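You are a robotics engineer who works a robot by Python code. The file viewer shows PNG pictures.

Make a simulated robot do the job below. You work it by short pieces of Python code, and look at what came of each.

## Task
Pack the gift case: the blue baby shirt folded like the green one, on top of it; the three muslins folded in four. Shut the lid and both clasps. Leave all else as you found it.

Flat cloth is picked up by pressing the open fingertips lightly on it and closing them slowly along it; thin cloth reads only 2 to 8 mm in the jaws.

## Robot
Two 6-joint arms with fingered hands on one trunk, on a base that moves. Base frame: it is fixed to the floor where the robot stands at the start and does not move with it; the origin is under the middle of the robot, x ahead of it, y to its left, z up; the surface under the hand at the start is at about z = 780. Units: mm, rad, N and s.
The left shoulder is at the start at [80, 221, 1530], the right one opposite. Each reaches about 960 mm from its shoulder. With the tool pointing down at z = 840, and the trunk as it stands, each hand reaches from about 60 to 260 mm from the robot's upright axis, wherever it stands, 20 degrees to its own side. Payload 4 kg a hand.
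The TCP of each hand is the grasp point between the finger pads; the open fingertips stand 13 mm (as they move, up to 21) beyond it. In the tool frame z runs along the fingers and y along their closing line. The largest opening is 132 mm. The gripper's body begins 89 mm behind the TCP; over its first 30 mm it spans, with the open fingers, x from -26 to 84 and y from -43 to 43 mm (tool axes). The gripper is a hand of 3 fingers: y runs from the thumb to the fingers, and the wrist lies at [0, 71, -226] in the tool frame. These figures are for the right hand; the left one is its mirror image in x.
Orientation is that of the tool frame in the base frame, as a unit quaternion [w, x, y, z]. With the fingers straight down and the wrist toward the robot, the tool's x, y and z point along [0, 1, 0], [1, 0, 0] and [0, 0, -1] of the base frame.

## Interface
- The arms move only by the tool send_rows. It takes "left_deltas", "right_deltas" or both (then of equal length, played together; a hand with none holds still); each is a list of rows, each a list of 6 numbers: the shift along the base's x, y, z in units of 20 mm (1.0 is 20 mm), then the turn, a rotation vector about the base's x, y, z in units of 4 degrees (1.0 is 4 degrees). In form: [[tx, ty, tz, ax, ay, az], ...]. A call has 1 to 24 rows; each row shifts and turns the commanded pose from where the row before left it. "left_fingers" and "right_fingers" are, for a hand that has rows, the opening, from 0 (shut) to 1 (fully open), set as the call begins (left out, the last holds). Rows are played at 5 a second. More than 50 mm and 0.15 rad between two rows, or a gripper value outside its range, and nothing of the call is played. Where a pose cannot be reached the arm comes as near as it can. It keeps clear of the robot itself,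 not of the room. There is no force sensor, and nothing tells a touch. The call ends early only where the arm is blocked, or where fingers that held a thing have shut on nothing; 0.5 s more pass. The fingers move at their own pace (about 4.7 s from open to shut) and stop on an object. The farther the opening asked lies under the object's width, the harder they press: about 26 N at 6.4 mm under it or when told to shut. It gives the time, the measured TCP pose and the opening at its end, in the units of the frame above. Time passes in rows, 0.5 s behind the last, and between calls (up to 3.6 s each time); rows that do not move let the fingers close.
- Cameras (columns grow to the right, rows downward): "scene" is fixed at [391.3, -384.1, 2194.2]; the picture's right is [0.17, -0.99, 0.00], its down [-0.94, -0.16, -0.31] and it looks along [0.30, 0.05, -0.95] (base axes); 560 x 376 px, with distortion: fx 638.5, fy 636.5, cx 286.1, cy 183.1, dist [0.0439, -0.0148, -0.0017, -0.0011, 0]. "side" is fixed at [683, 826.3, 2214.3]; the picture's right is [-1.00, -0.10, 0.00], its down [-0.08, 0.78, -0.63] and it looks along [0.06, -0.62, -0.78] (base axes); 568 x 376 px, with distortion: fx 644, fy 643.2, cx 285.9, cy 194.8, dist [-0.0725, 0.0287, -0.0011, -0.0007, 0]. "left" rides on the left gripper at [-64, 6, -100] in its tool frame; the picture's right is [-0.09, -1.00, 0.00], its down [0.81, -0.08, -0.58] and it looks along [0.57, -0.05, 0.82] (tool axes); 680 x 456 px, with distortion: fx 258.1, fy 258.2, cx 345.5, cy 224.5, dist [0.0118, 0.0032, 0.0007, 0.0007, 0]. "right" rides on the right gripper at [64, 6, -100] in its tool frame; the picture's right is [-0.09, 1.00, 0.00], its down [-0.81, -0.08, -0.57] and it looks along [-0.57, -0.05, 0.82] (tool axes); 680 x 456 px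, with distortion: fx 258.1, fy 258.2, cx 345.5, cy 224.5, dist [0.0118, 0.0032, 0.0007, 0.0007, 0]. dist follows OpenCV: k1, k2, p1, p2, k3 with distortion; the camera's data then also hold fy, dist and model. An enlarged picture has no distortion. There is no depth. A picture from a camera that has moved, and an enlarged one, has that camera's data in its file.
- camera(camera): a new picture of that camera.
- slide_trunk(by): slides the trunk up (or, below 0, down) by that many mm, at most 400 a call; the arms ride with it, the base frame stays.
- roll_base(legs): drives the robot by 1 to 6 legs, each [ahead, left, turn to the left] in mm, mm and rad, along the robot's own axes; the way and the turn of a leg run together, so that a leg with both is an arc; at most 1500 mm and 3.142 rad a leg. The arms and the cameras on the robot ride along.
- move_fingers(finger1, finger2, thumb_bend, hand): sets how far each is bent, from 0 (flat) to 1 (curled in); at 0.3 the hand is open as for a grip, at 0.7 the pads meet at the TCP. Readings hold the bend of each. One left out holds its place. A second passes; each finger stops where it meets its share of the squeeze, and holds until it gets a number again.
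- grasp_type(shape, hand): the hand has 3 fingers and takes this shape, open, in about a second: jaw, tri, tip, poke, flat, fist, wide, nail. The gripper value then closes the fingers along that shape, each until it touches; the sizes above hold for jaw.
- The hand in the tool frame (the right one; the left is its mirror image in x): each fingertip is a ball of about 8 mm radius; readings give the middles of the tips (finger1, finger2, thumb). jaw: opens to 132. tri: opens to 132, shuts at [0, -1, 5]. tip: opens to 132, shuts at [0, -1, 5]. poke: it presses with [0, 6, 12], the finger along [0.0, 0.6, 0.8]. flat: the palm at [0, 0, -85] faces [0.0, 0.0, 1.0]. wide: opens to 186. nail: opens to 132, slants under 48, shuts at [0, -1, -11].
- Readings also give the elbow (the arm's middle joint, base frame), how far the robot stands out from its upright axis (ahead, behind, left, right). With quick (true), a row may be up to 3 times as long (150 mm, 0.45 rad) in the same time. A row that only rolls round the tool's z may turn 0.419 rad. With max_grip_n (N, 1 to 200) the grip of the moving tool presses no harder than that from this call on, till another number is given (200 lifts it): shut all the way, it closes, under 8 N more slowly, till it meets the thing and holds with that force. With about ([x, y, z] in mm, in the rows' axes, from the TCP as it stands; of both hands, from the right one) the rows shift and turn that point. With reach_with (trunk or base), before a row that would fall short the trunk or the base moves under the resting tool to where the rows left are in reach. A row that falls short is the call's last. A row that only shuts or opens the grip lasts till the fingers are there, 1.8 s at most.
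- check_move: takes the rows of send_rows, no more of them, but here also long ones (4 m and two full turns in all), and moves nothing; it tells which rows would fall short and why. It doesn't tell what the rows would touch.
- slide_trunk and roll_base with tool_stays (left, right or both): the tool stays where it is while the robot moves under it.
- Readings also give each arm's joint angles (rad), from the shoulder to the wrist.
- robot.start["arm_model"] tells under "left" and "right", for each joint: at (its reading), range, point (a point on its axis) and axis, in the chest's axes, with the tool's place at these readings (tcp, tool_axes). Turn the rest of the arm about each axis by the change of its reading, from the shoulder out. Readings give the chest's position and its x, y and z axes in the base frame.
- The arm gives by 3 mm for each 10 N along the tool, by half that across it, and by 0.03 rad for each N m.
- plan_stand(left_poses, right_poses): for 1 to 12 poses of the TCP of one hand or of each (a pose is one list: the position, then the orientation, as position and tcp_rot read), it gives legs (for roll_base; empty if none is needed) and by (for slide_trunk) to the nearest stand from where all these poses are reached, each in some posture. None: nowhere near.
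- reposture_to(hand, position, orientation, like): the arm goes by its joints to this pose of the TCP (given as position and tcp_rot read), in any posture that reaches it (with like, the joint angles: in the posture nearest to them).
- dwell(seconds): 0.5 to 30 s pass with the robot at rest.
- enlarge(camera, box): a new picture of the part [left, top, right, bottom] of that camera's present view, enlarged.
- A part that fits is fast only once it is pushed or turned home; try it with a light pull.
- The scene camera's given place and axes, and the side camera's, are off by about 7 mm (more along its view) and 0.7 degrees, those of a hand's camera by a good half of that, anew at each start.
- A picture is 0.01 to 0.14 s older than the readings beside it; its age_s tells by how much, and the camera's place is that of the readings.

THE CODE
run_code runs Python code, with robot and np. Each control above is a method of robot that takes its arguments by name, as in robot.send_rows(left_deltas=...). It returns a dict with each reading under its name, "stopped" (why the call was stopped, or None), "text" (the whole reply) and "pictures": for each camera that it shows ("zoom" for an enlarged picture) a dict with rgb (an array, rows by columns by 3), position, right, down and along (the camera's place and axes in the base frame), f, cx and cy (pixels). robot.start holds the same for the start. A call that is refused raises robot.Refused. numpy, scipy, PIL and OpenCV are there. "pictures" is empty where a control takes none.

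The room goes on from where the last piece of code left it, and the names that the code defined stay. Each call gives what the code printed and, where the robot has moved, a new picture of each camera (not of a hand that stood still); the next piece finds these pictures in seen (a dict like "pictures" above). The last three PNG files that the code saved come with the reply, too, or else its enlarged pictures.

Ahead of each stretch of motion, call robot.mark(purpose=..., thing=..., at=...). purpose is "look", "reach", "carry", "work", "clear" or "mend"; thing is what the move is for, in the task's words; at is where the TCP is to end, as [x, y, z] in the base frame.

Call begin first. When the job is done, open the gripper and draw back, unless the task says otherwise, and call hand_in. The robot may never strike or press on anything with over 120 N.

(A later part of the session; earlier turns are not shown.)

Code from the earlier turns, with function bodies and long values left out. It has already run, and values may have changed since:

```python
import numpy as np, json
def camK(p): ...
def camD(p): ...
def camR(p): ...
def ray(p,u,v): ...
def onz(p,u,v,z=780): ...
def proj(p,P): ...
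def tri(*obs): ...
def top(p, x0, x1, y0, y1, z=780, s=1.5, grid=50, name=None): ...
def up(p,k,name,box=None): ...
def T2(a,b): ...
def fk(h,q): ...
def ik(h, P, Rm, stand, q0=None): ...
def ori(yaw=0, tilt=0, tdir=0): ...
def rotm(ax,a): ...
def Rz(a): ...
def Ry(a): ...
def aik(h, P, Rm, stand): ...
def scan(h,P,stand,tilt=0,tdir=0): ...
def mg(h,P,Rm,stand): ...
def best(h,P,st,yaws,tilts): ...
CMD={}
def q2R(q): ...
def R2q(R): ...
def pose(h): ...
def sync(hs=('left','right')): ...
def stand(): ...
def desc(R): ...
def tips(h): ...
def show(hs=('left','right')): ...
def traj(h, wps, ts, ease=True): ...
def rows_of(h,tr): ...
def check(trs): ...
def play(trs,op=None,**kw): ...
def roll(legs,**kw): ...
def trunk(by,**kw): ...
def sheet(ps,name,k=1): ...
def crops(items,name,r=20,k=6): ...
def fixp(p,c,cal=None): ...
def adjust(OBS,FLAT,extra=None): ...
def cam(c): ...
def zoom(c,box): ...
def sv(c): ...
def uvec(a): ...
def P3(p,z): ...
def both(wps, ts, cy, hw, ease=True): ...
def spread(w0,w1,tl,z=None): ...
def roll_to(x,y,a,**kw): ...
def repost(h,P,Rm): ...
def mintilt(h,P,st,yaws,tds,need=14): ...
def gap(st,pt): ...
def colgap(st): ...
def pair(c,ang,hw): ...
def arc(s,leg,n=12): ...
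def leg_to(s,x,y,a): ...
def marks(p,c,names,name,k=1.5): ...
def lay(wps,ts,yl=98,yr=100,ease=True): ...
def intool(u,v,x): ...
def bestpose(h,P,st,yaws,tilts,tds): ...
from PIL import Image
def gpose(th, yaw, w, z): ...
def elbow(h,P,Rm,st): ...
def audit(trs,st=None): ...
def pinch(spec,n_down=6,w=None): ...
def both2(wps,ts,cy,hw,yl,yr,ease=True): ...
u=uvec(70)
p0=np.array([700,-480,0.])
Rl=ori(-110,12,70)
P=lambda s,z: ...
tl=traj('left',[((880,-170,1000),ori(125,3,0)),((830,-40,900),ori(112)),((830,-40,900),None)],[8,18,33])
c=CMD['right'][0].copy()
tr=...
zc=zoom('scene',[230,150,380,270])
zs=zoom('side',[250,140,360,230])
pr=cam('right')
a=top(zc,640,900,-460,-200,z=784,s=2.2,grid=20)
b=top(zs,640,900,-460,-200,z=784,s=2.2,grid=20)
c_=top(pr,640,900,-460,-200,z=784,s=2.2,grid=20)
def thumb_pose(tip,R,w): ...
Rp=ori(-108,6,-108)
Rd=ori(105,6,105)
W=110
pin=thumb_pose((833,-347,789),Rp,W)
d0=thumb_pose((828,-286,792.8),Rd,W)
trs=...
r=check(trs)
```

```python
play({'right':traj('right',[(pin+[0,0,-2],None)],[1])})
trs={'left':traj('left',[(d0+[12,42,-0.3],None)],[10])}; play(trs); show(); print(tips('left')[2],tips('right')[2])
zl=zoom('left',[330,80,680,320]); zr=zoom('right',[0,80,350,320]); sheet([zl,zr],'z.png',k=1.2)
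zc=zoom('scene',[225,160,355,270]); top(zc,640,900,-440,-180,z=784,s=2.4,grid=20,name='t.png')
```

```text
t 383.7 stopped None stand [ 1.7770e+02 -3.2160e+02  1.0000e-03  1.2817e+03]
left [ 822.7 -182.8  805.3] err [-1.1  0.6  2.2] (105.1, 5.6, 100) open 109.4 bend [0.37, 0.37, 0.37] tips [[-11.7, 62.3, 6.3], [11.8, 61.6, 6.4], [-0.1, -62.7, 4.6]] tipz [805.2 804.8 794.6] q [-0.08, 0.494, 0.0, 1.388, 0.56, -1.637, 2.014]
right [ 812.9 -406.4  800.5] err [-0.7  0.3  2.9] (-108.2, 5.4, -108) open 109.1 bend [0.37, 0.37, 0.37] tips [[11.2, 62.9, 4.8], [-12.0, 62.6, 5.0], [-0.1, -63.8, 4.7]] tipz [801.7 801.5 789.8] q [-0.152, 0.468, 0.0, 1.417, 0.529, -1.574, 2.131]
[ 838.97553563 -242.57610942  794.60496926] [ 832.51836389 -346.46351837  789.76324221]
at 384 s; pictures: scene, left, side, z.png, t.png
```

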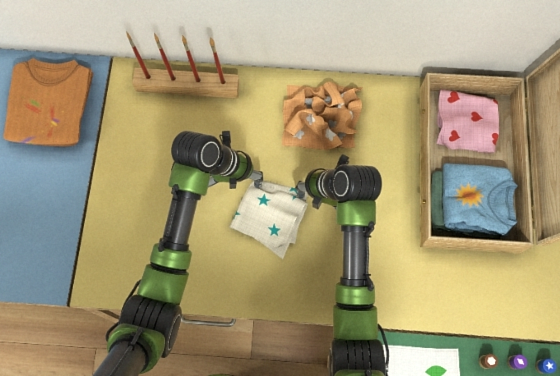

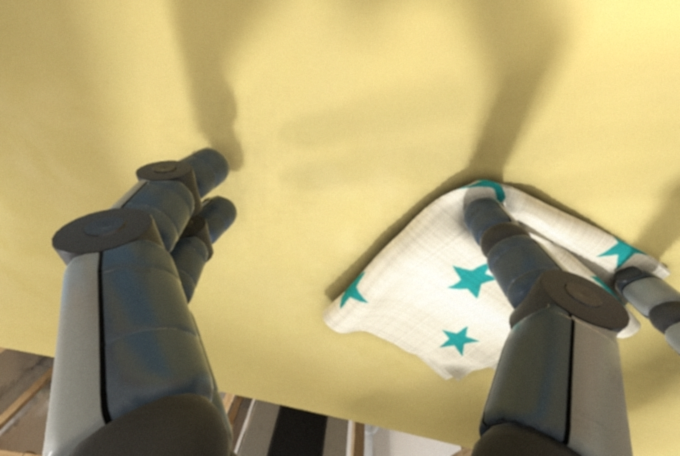

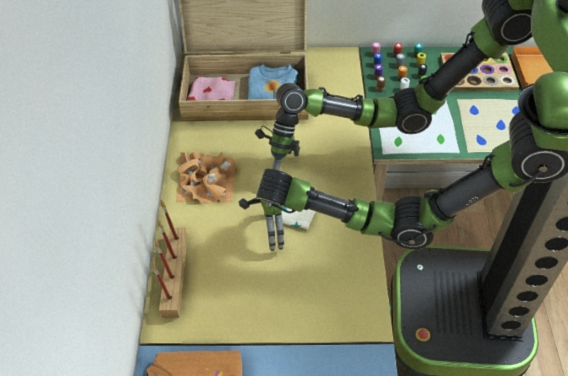

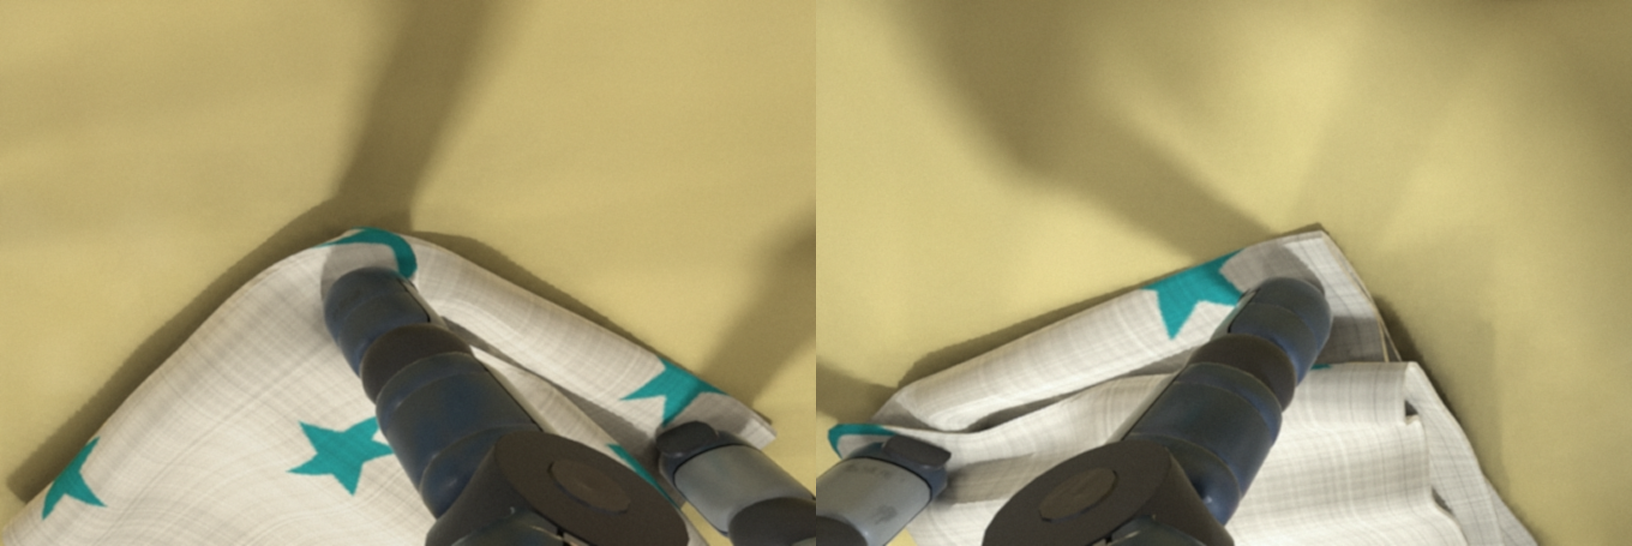

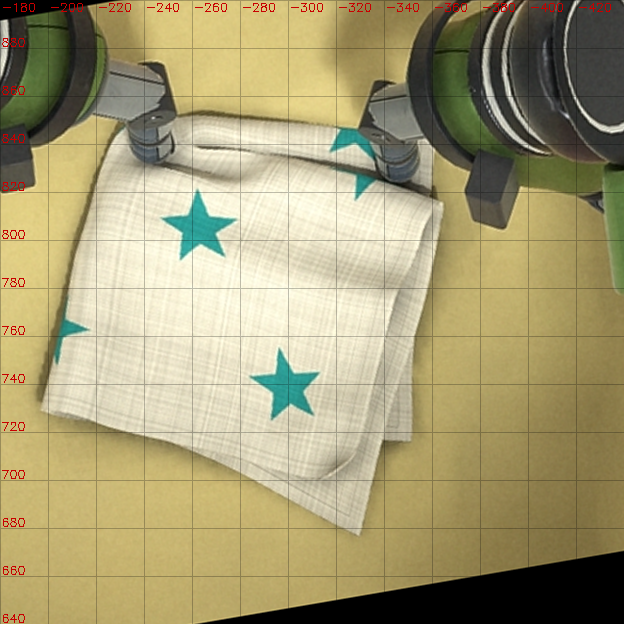

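```python
Rf=ori(-106,4.5,-106); M=np.array([788.5,-214,0.]); gf=M+uvec(-106)*32-uvec(-106)*25.5+[0,0,795]
pr0=CMD['right'][0].copy(); pl0=CMD['left'][0].copy()
trs={'right':traj('right',[(pr0+[3,-3,30],None),(pr0+[-5,40,55],ori(-107,5,-107)),(gf+[0,-40,55],Rf),(gf+[0,0,50],Rf)],[3,7,13,16]),
     'left':traj('left',[(pl0,None),(pl0+[0,2,35],None),((840,-70,885),ori(112,2,105)),((850,-10,905),ori(122))],[2,5,11,16])}
audit(trs); r=check(trs)
if 'every row is in reach' in r['text']:
    robot.mark(purpose='reach',thing='star muslin',at=[float(v) for v in gf])
    play({h:t[:5] for h,t in trs.items()}); play({h:t[5:] for h,t in trs.items()},op={'left':30,'right':34}); show()
    zc=zoom('scene',[215,160,355,270]); pr=cam('right')
    a=top(zc,650,890,-400,-160,z=784,s=2.6,grid=20); b=top(pr,650,890,-400,-160,z=786,s=2.6,grid=20); Image.fromarray(np.concatenate([a,b],1)).save('t.png')
```

```text
right rows 16 max step 21.3 mm 0.007 rad min margin 0.36 at row 5 min slack 105 [-0.2   0.52  0.    1.46  0.53 -1.65  2.21]
left rows 16 max step 27.6 mm 0.038 rad min margin 0.21 at row 10 min slack 114 [ 0.16  0.59  0.    1.44  0.67 -1.8   2.03]
    right lowest elbow [ 467. -507.  970.] row 0 
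    left lowest elbow [ 474. -115.  973.] row 0 
every row is in reach
left fingertips at the last pose, as now bent (base frame): [[826.0, 49.0, 900.0], [806.0, 37.0, 900.0], [883.0, -63.0, 903.0]]
right fingertips at the last pose, as now bent (base frame): [[780.0, -284.0, 846.0], [757.0, -278.0, 846.0], [803.0, -159.0, 837.0]]
t 388.8 stopped None stand [ 1.7770e+02 -3.2160e+02  1.0000e-03  1.2817e+03]
left [849.   -9.3 906.1] err [-1.   0.7  1.1] (122.0, 0.4, -18) open 29.1 bend [0.61, 0.61, 0.61] tips [[-12.0, 22.9, 4.4], [12.5, 23.4, 5.4], [-0.5, -23.6, 4.1]] tipz [901.6 900.5 902.1] q [0.255, 0.625, 0.0, 1.457, 0.682, -1.773, 2.115]
right [ 785.7 -220.6  846.6] err [-1.  -0.4  1.6] (-106.2, 4.4, -106) open 33.6 bend [0.6, 0.6, 0.6] tips [[11.7, 25.5, 5.4], [-12.6, 24.6, 5.4], [-0.1, -26.4, 4.0]] tipz [843.2 843.1 840.6] q [-0.476, 0.585, 0.0, 1.358, 0.433, -1.485, 2.4]
at 389 s; pictures: scene, right, left, side, t.png
```

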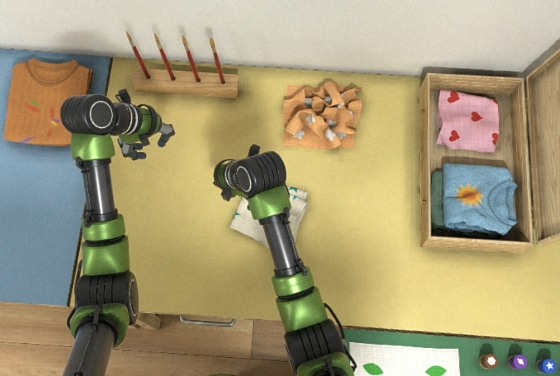

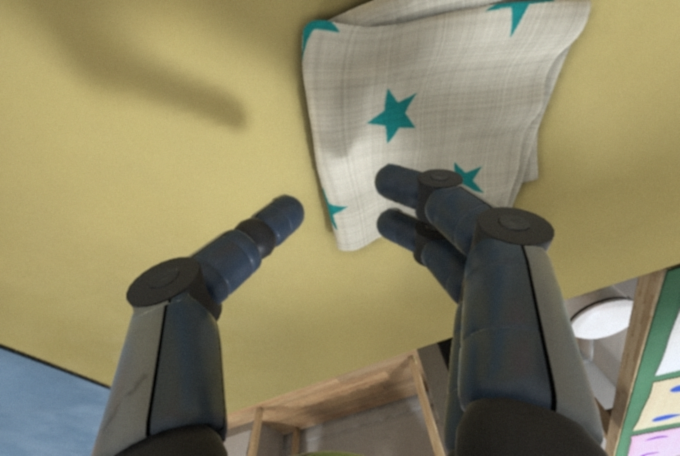

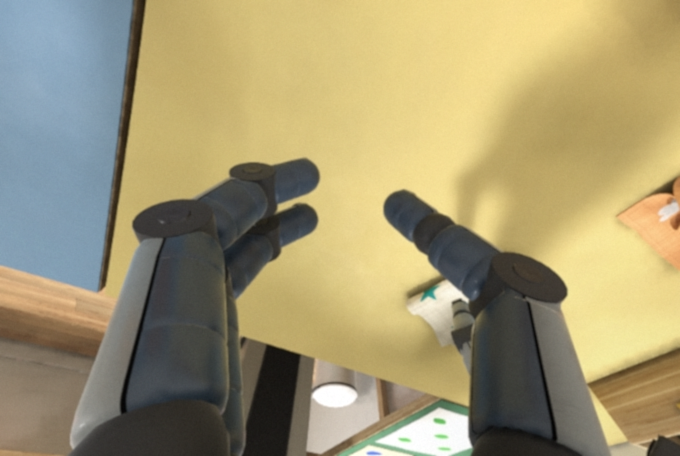

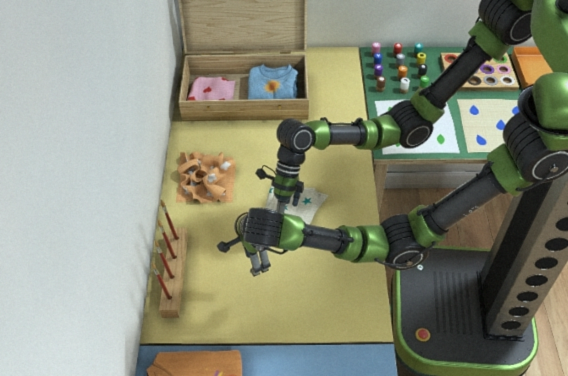

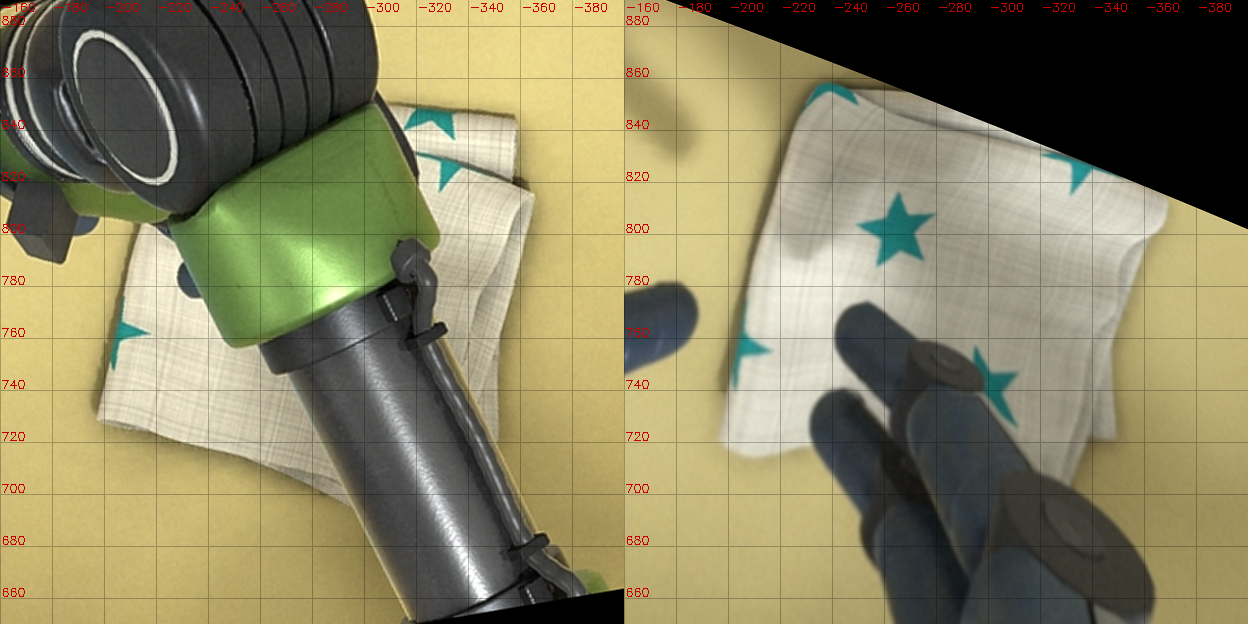

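```python
Rf=ori(-105,4.5,-105); M=np.array([791.5,-211,0.]); gf=M+uvec(-105)*7+[0,0,793.4]
pinch({'right':(gf,Rf,uvec(-105)*15)},n_down=5,w=None)
c=CMD['right'][0].copy()
robot.mark(purpose='carry',thing='star muslin',at=[770,-300,960])
trs={'right':traj('right',[(c+[-2,-6,35],None)],[4])}; play(trs); show(['right'])
zr=zoom('right',[200,40,480,330]); zc=zoom('scene',[215,160,355,270]); zs=zoom('side',[250,150,345,235]); sheet([zr,zc,zs],'z.png')
```

```text
right rows 5 max step 21.7 mm 0.011 rad min margin 0.58 at row 0 min slack 82 [-0.48  0.6   0.    1.27  0.44 -1.42  2.37]
    right lowest elbow [ 473. -429.  993.] row 4 
t 390.1 stopped None stand [ 1.7770e+02 -3.2160e+02  1.0000e-03  1.2818e+03]
right [ 789.3 -217.3  796.3] err [-0.4  0.5  2.9] (-105.1, 4.3, -104) open 33.9 bend [0.6, 0.6, 0.6] tips [[11.7, 25.5, 5.4], [-12.6, 24.6, 5.4], [0.7, -25.7, 4.5]] tipz [792.8 792.7 789.9] q [-0.476, 0.572, 0.0, 1.227, 0.452, -1.365, 2.32]
t 392.4 stopped None stand [ 1.7770e+02 -3.2160e+02  1.0000e-03  1.2817e+03]
right [ 785.1 -232.8  796.3] err [-0.7 -0.5  2.9] (-105.1, 4.4, -104) open 3.5 bend [0.72, 0.71, 0.68] tips [[12.4, 3.7, 5.2], [-12.3, 6.8, 3.3], [-0.2, -10.3, 2.5]] tipz [791.4 793.5 793. ] q [-0.457, 0.541, 0.0, 1.281, 0.456, -1.395, 2.314]
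t 393.7 stopped None stand [ 1.7770e+02 -3.2160e+02  1.0000e-03  1.2817e+03]
right [ 782.6 -238.7  829.9] err [-1.2 -0.4  1.5] (-105.1, 4.4, -104) open 3.5 bend [0.72, 0.72, 0.68] tips [[12.3, 4.0, 3.8], [-11.9, 5.2, 4.7], [-0.1, -9.0, 2.2]] tipz [826.4 825.6 827. ] q [-0.45, 0.545, 0.0, 1.375, 0.454, -1.485, 2.351]
at 394 s; pictures: scene, right, side, z.png
```

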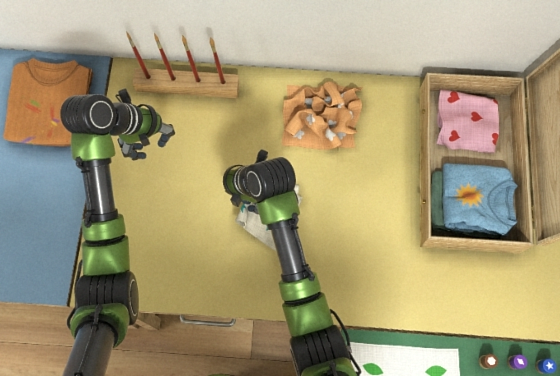

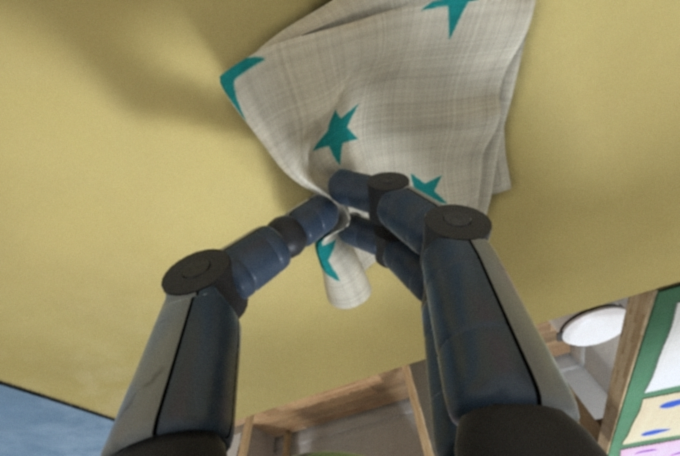

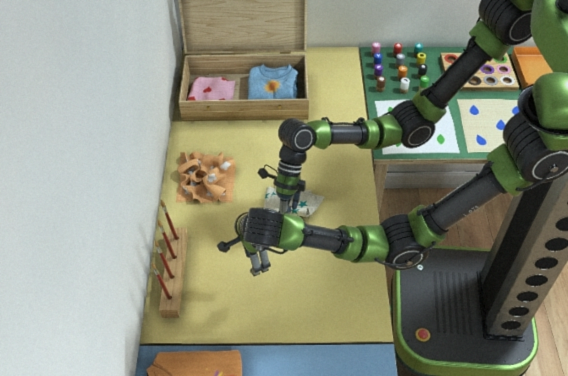

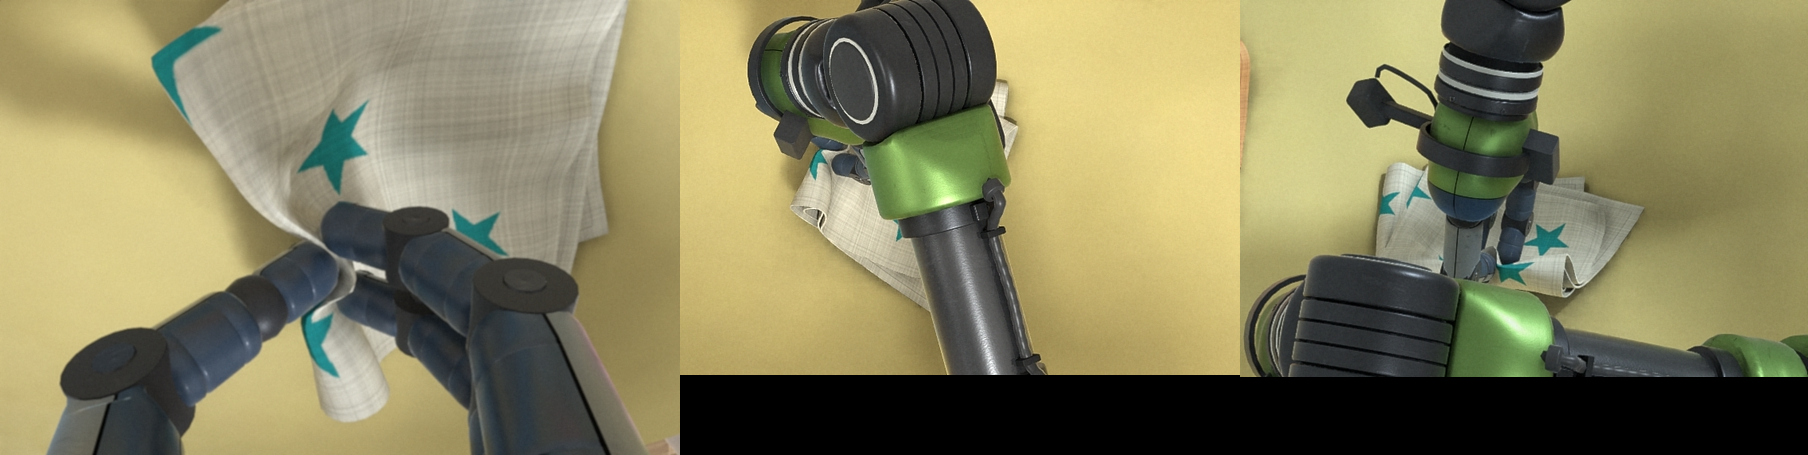

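```python
tr=traj('right',[((772,-290,950),ori(-108,5,-30)),((830,-480,1030),ori(-134,20,0)),((880,-640,1030),ori(-162,36,3)),((890,-718,1000),ori(-175,42,5))],[6,13,19,24])
tl=traj('left',[(CMD['left'][0],None),((865,-70,915),ori(128,2,0)),((945,-270,915),ori(138,6,-15))],[8,14,24])
trs={'left':tl,'right':tr}; audit(trs); r=check(trs)
if 'every row is in reach' in r['text']:
    robot.mark(purpose='carry',thing='star muslin',at=[890,-718,1000])
    play(trs); show()
    zc=zoom('scene',[410,90,560,240]); zs=zoom('side',[200,10,330,120]); sheet([zc,zs],'z.png',k=1.4)
```

```text
left rows 24 max step 28.5 mm 0.020 rad min margin 0.24 at row 0 min slack 81 [ 0.26  0.64  0.    1.42  0.68 -1.76  2.1 ]
right rows 24 max step 36.9 mm 0.099 rad min margin 0.28 at row 7 min slack 118 [-0.33  0.52  0.    1.86  0.44 -1.72  2.5 ]
    left lowest elbow [504. -69. 998.] row 14 
    right lowest elbow [ 416. -613.  947.] row 23 
every row is in reach
left fingertips at the last pose, as now bent (base frame): [[935.0, -245.0, 910.0], [920.0, -263.0, 908.0], [962.0, -286.0, 915.0]]
right fingertips at the last pose, as now bent (base frame): [[890.0, -730.0, 995.0], [887.0, -706.0, 995.0], [897.0, -718.0, 1006.0]]
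t 399.9 stopped None stand [ 1.7770e+02 -3.2160e+02  1.0000e-03  1.2817e+03]
left [ 943.7 -269.5  916.5] err [-1.3  0.5  1.5] (138.0, 6.1, -13) open 29.1 bend [0.61, 0.61, 0.61] tips [[-12.0, 22.9, 4.4], [12.5, 23.4, 5.4], [-0.5, -23.6, 4.1]] tipz [910.6 908.3 914.7] q [-0.201, 0.768, 0.0, 1.203, 0.356, -1.255, 2.601]
right [ 888.8 -718.4 1001. ] err [-1.2 -0.4  1. ] (-175.1, 41.9, 5) open 3.5 bend [0.72, 0.72, 0.68] tips [[12.1, 3.0, 4.6], [-11.9, 5.2, 4.7], [-0.1, -9.0, 2.2]] tipz [ 995.6  994.  1005.4] q [0.442, 0.368, 0.0, 1.855, 0.663, -0.929, 2.623]
at 400 s; pictures: scene, right, left, side, z.png
```

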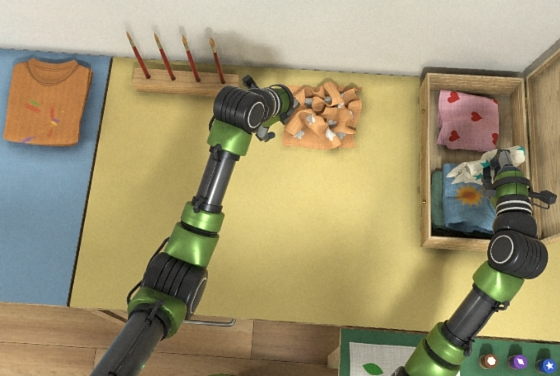

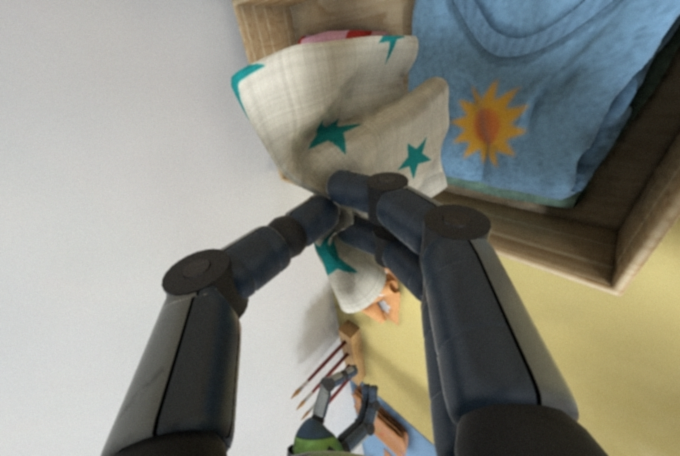

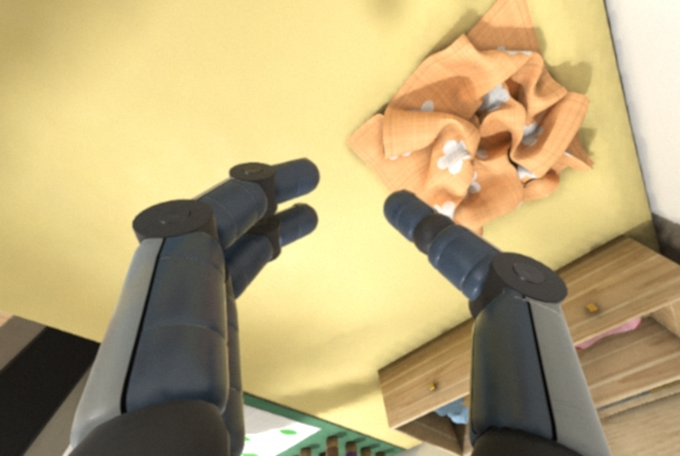

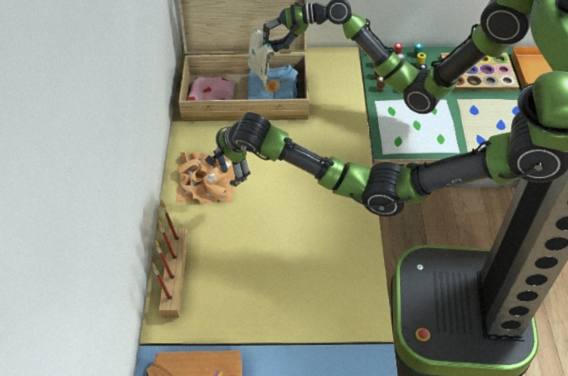

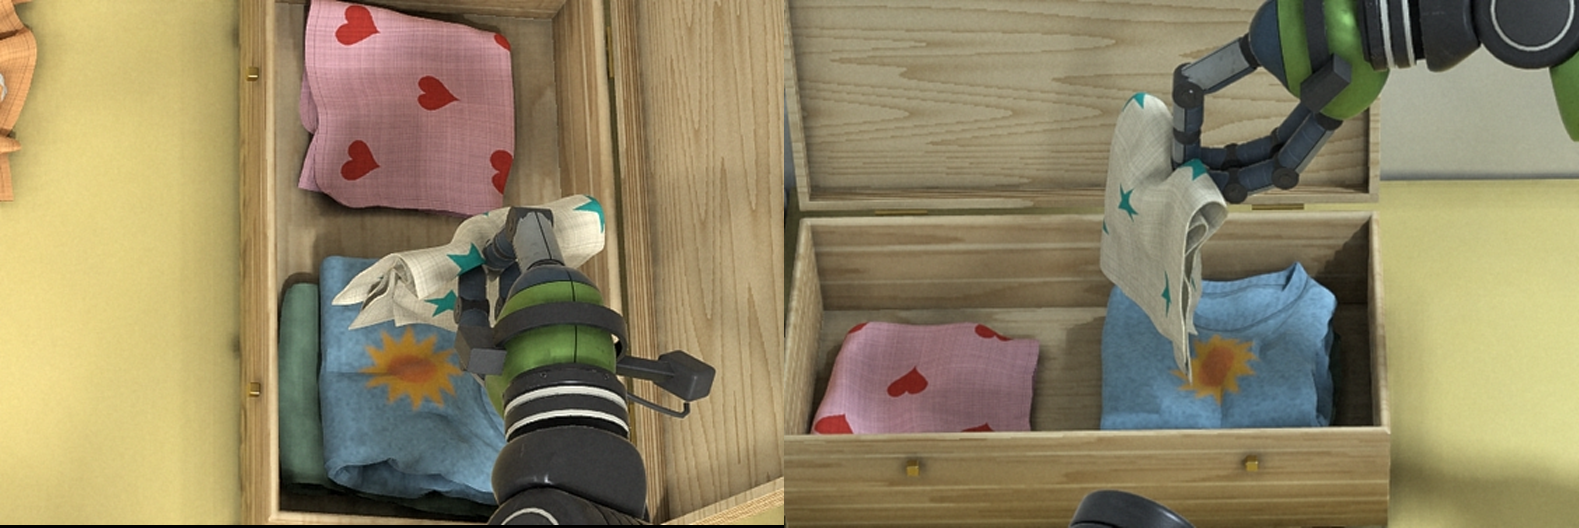

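```python
t1=traj('right',[((905,-717,960),ori(-175,36,5)),((940,-716,936),ori(-175,31,5)),((1000,-713,910),ori(-175,27,5))],[3,6,12]); audit({'right':t1}); r=check({'right':t1})
if 'every row is in reach' in r['text']:
    robot.mark(purpose='carry',thing='star muslin',at=[1100,-707,825])
    play({'right':t1}); trunk(-135,tool_stays='both')
    t1=traj('right',[((1030,-711,882),ori(-175,28,5)),((1065,-709,856),ori(-175,29,5))],[4,8]); audit({'right':t1}); r=check({'right':t1})
    if 'every row is in reach' in r['text']:
        play({'right':t1}); show(['right'])
    zc=zoom('scene',[420,70,540,180]); zs=zoom('side',[180,35,280,110]); sheet([zc,zs],'z.png',k=1.4)
```

```text
right rows 12 max step 16.5 mm 0.038 rad min margin 0.38 at row 5 min slack 82 [ 0.36  0.51  0.    1.52  0.55 -0.9   2.63]
    right lowest elbow [ 417. -613.  947.] row 0 
every row is in reach
right fingertips at the last pose, as now bent (base frame): [[999.0, -725.0, 906.0], [995.0, -702.0, 905.0], [1008.0, -713.0, 913.0]]
right rows 8 max step 12.6 mm 0.005 rad min margin 0.24 at row 0 min slack 47 [ 0.31  0.82  0.    1.33  0.43 -1.04  2.76]
    right lowest elbow [ 545. -634.  920.] row 0 
every row is in reach
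right fingertips at the last pose, as now bent (base frame): [[1065.0, -721.0, 850.0], [1062.0, -697.0, 849.0], [1074.0, -708.0, 858.0]]
t 407.3 stopped None stand [ 1.7770e+02 -3.2160e+02  1.0000e-03  1.1475e+03]
right [1065.  -709.1  855. ] err [ 0.  -0.1 -1. ] (-175.1, 28.7, 5) open 3.5 bend [0.72, 0.72, 0.68] tips [[12.1, 3.0, 4.6], [-11.9, 5.2, 4.7], [-0.1, -9.0, 2.2]] tipz [849.5 848.4 857.4] q [0.291, 0.916, 0.0, 0.979, 0.503, -0.782, 2.632]
at 407 s; pictures: scene, right, side, z.png
```

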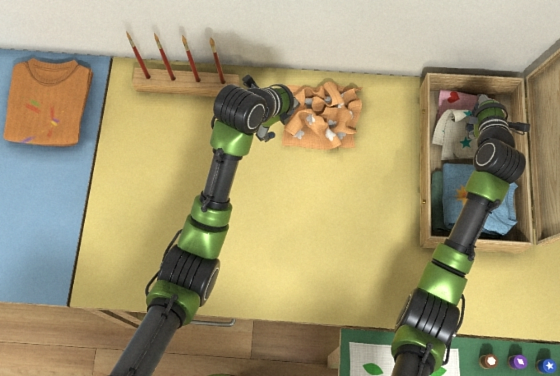

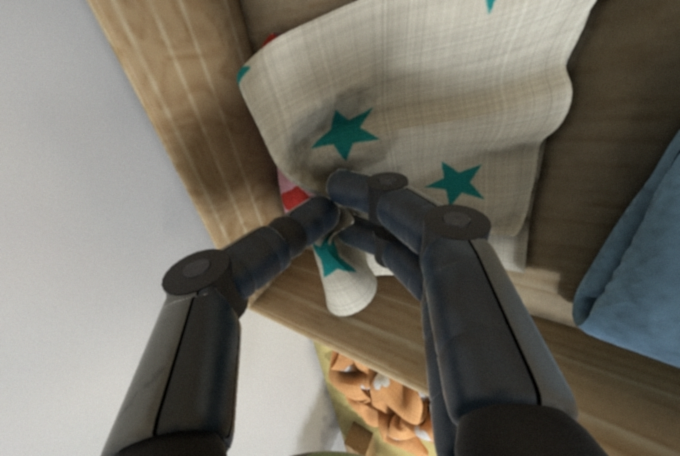

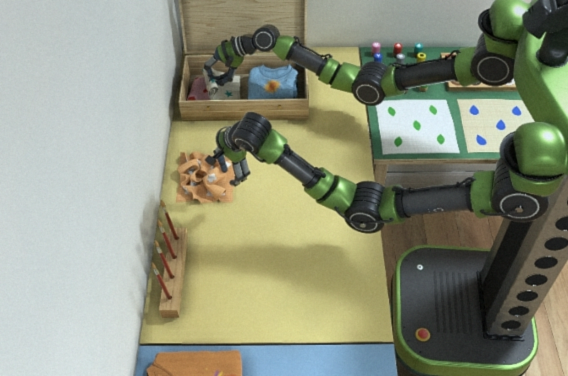

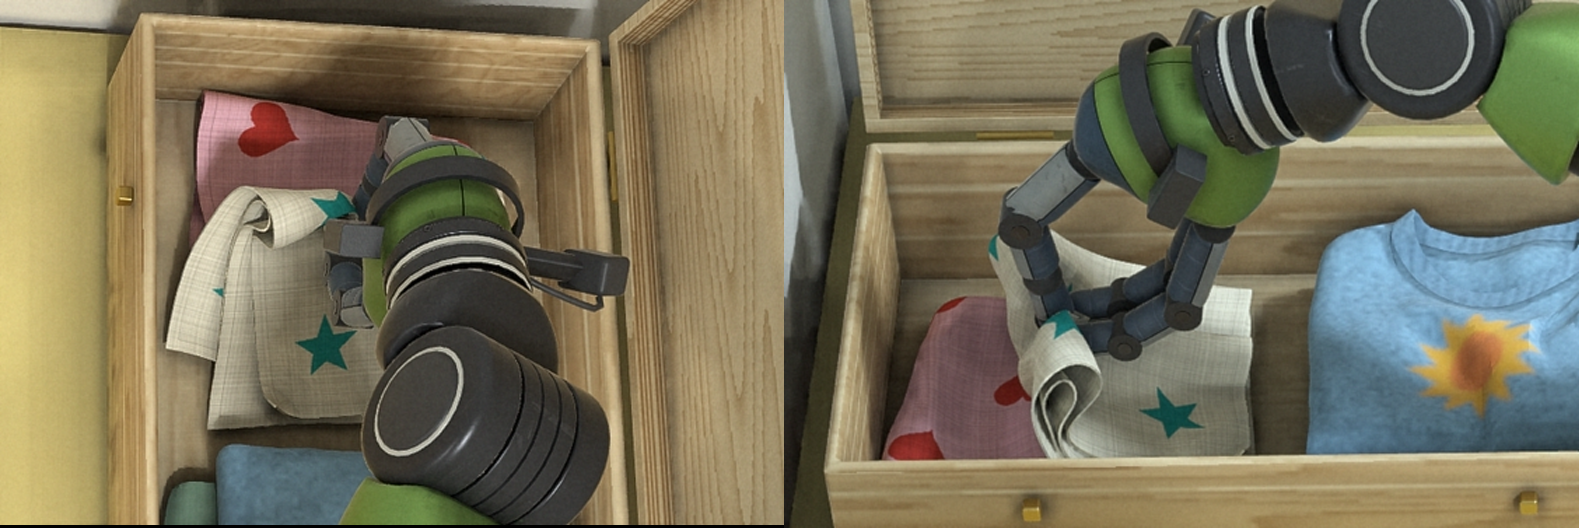

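```python
pr=sv('right')
zc=zoom('scene',[425,95,505,170]); zs=zoom('side',[195,60,255,105]); sheet([zc,zs],'z.png',k=1.6)
a=top(zc,940,1170,-830,-590,z=792,s=2.6,grid=20); b=top(pr,940,1170,-830,-590,z=795,s=2.6,grid=20); c=top(zoom('side',[180,35,280,110]),940,1170,-830,-590,z=795,s=2.6,grid=20); Image.fromarray(np.concatenate([a,b,c],1)).save('t.png')
```

```text
at 407 s; pictures: z.png, t.png
```

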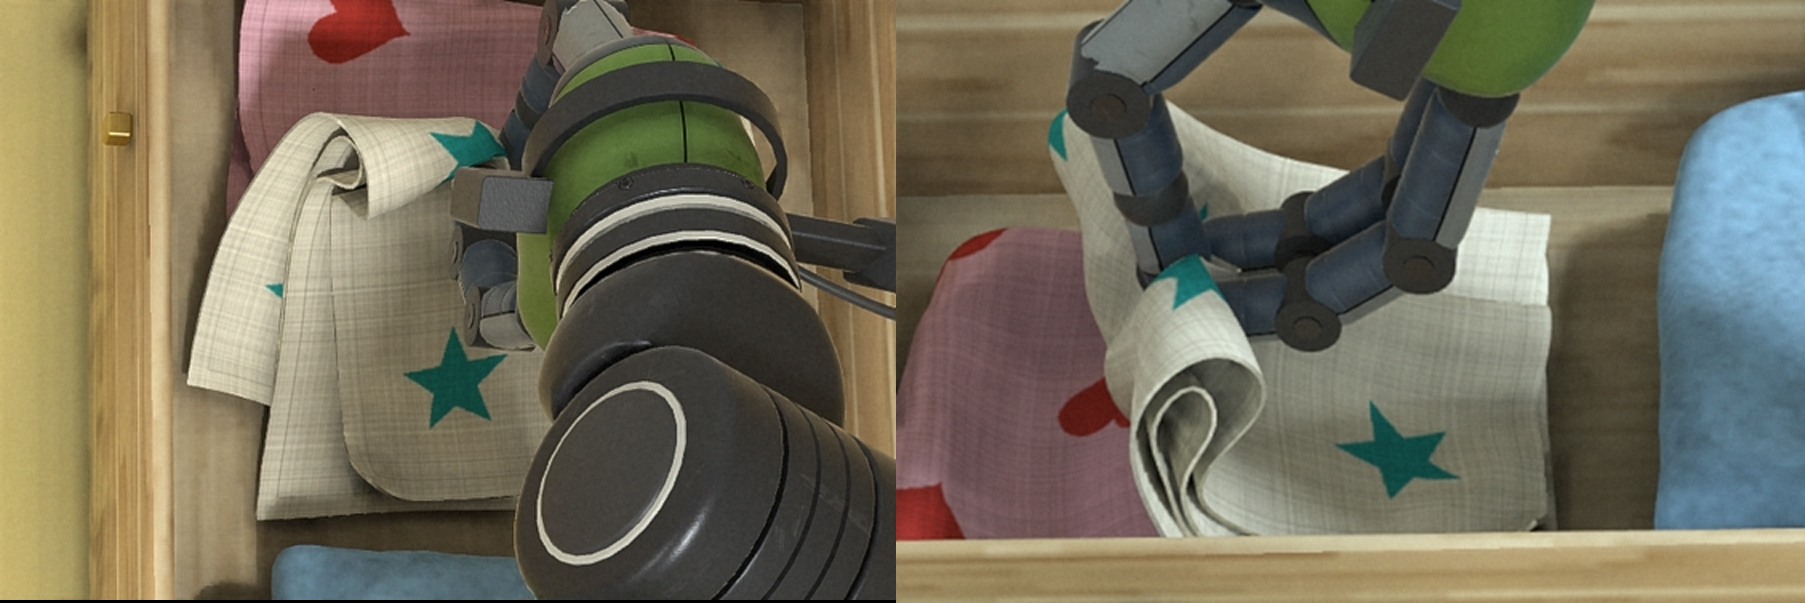

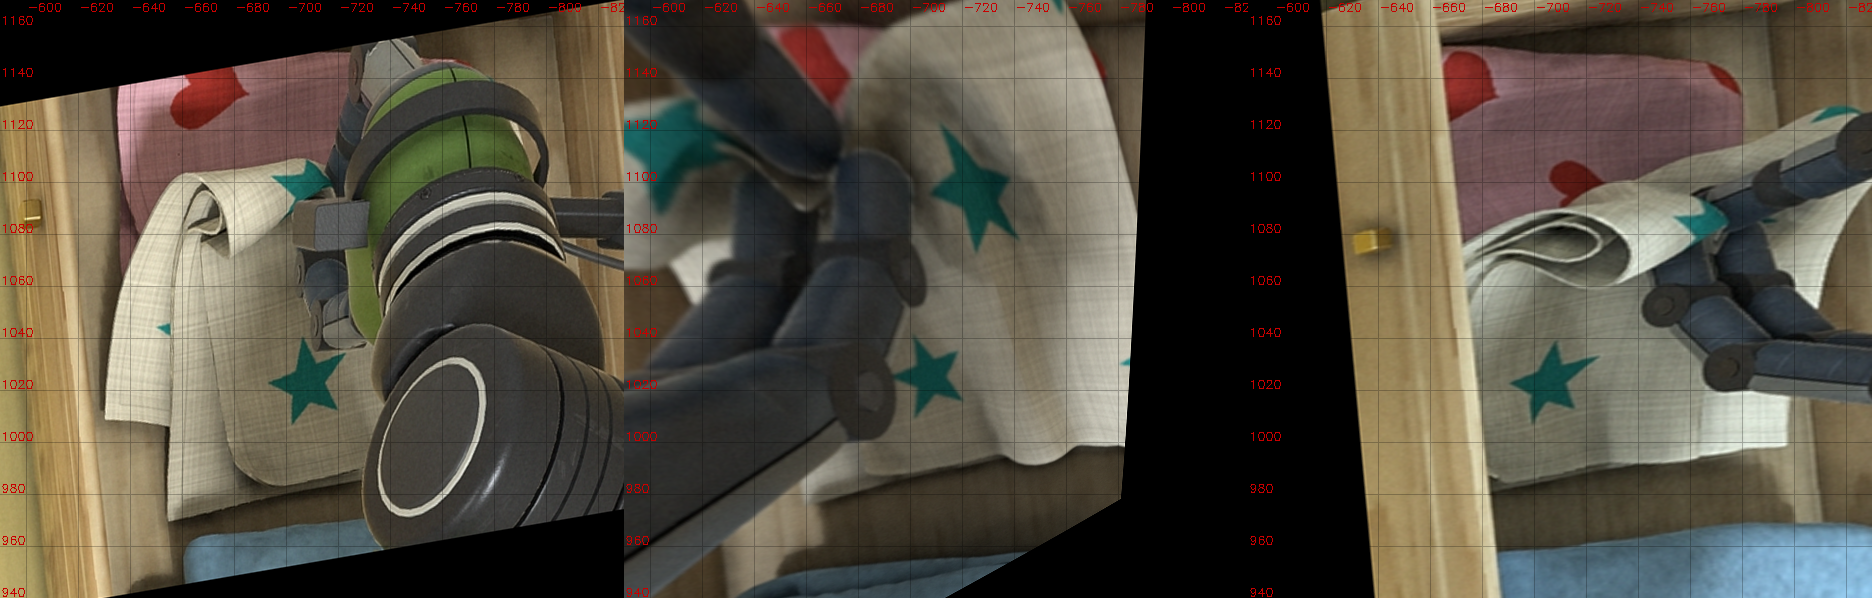

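```python
t1=traj('right',[((1092,-703,840),ori(-182,32,2)),((1114,-698,827),ori(-190,35,-2))],[4,8]); audit({'right':t1}); r=check({'right':t1})
if 'every row is in reach' in r['text']:
    play({'right':t1}); show(['right'])
    zc=zoom('scene',[425,80,515,165]); zs=zoom('side',[180,50,255,105]); sheet([zc,zs],'z.png',k=1.6)
```

```text
right rows 8 max step 9.5 mm 0.041 rad min margin 0.01 at row 7 min slack 15 [ 0.21  1.02  0.    0.63  0.23 -0.34  2.99]
    right lowest elbow [ 571. -630.  956.] row 0 
every row is in reach
right fingertips at the last pose, as now bent (base frame): [[1112.0, -709.0, 820.0], [1114.0, -685.0, 821.0], [1122.0, -699.0, 830.0]]
t 409.9 stopped None stand [ 1.7770e+02 -3.2160e+02  1.0000e-03  1.1475e+03]
right [1114.3 -697.8  826. ] err [ 0.3  0.2 -1. ] (170.1, 34.9, -2) open 3.5 bend [0.72, 0.72, 0.68] tips [[12.1, 3.0, 4.6], [-11.9, 5.2, 4.7], [-0.1, -9.0, 2.2]] tipz [819.6 820.1 829.3] q [0.218, 0.99, 0.0, 0.693, 0.22, -0.386, 2.995]
at 410 s; pictures: scene, right, side, z.png
```

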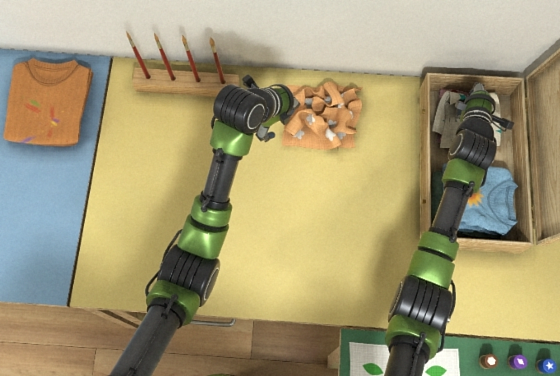

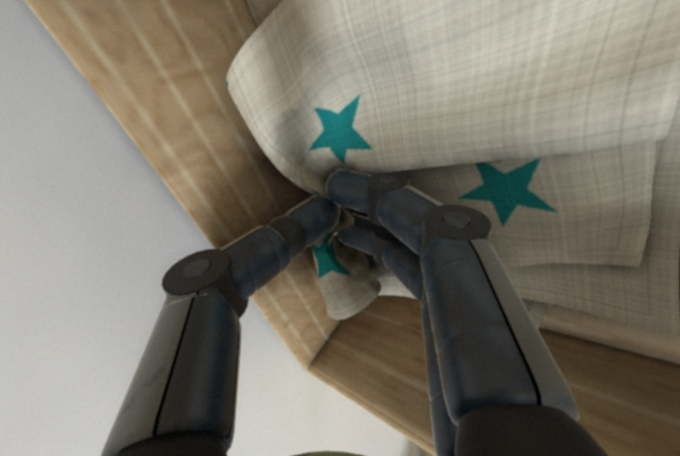

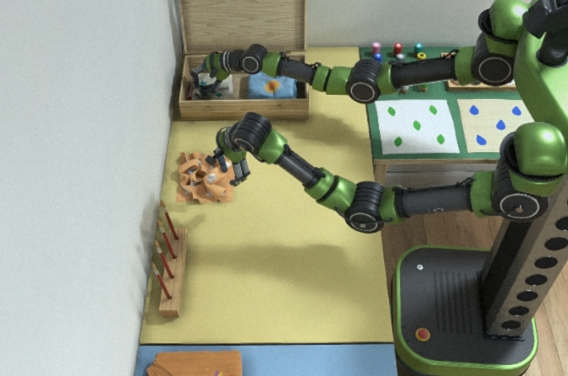

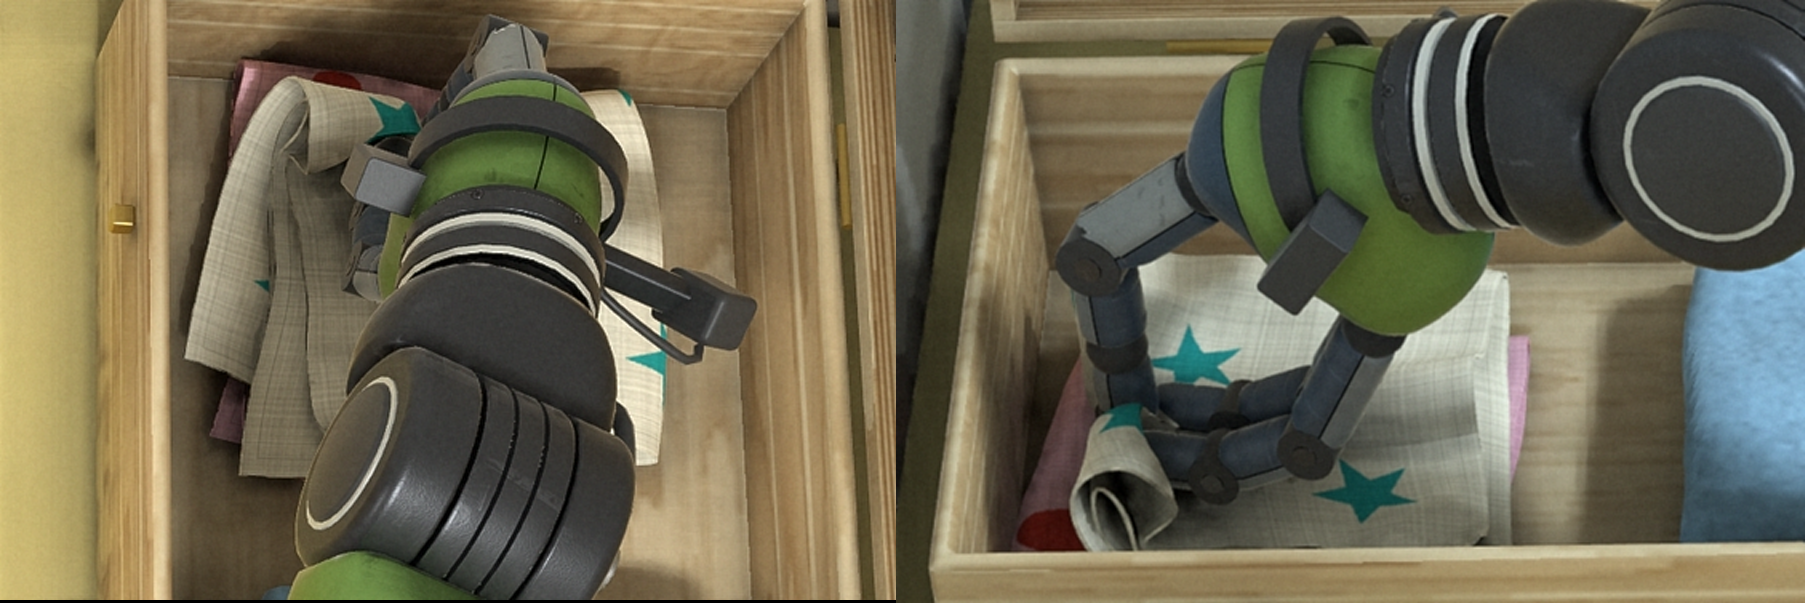

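```python
robot.mark(purpose='mend',thing='star muslin',at=[774,-278,806])
t1=traj('right',[((1090,-703,856),ori(-180,31,2)),((1040,-708,900),ori(-175,28,5))],[3,7]); audit({'right':t1}); play({'right':t1})
trunk(135)
tr=traj('right',[((900,-620,1040),ori(-148,20,12)),((745,-540,1000),ori(-118,12,40)),(P(0,942),ori(-110,5,60)),(P(50,903),ori(-110,3,70)),(P(130,868),ori(-110,0,70)),(P(215,808),ori(-110,0,70))],[7,14,18,22,27,33])
tl=traj('left',[((880,-170,1000),ori(125,3,0)),((830,-30,900),ori(112)),((830,-30,900),None)],[8,18,33])
trs={'left':tl,'right':tr}; audit(trs); r=check(trs)
if 'every row is in reach' in r['text']:
    play(trs); show()
    zc=zoom('scene',[220,160,360,280]); zs=zoom('side',[250,140,360,230]); sheet([zc,zs],'z.png',k=1.4)
```

```text
right rows 7 max step 20.7 mm 0.071 rad min margin 0.09 at row 0 min slack 18 [ 0.22  1.01  0.    0.66  0.29 -0.39  2.91]
    right lowest elbow [ 563. -632.  945.] row 6 
left rows 33 max step 24.6 mm 0.030 rad min margin 0.15 at row 17 min slack 104 [ 0.24  0.6   0.    1.47  0.73 -1.86  2.  ]
right rows 33 max step 28.3 mm 0.080 rad min margin 0.06 at row 16 min slack 84 [ 0.1   0.31  0.    2.11  0.84 -1.95  2.36]
    left lowest elbow [494. -43. 993.] row 16 
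    right lowest elbow [ 401. -540.  933.] row 19 
every row is in reach
left fingertips at the last pose, as now bent (base frame): [[832.0, -4.0, 896.0], [810.0, -13.0, 895.0], [838.0, -52.0, 897.0]]
right fingertips at the last pose, as now bent (base frame): [[739.0, -406.0, 884.0], [715.0, -400.0, 884.0], [731.0, -391.0, 887.0]]
t 423.6 stopped None stand [ 1.777e+02 -3.216e+02  1.000e-03  1.282e+03]
left [829.7 -28.6 901. ] err [-0.3  1.4  1. ] (112.3, 0.2, 11) open 29.1 bend [0.61, 0.61, 0.61] tips [[-12.0, 22.9, 4.4], [12.5, 23.4, 5.4], [-0.5, -23.6, 4.1]] tipz [896.6 895.5 896.9] q [0.234, 0.592, 0.0, 1.499, 0.73, -1.869, 2.019]
right [ 772.3 -277.   809.3] err [-1.2  1.   1.3] (-110.0, 0.2, -145) open 3.2 bend [0.72, 0.72, 0.68] tips [[12.1, 3.0, 4.6], [-13.2, 3.7, 2.2], [-0.1, -9.0, 2.2]] tipz [804.7 807.1 807.1] q [-0.375, 0.419, 0.0, 1.503, 0.504, -1.429, 2.358]
at 424 s; pictures: scene, right, left, side, z.png
```

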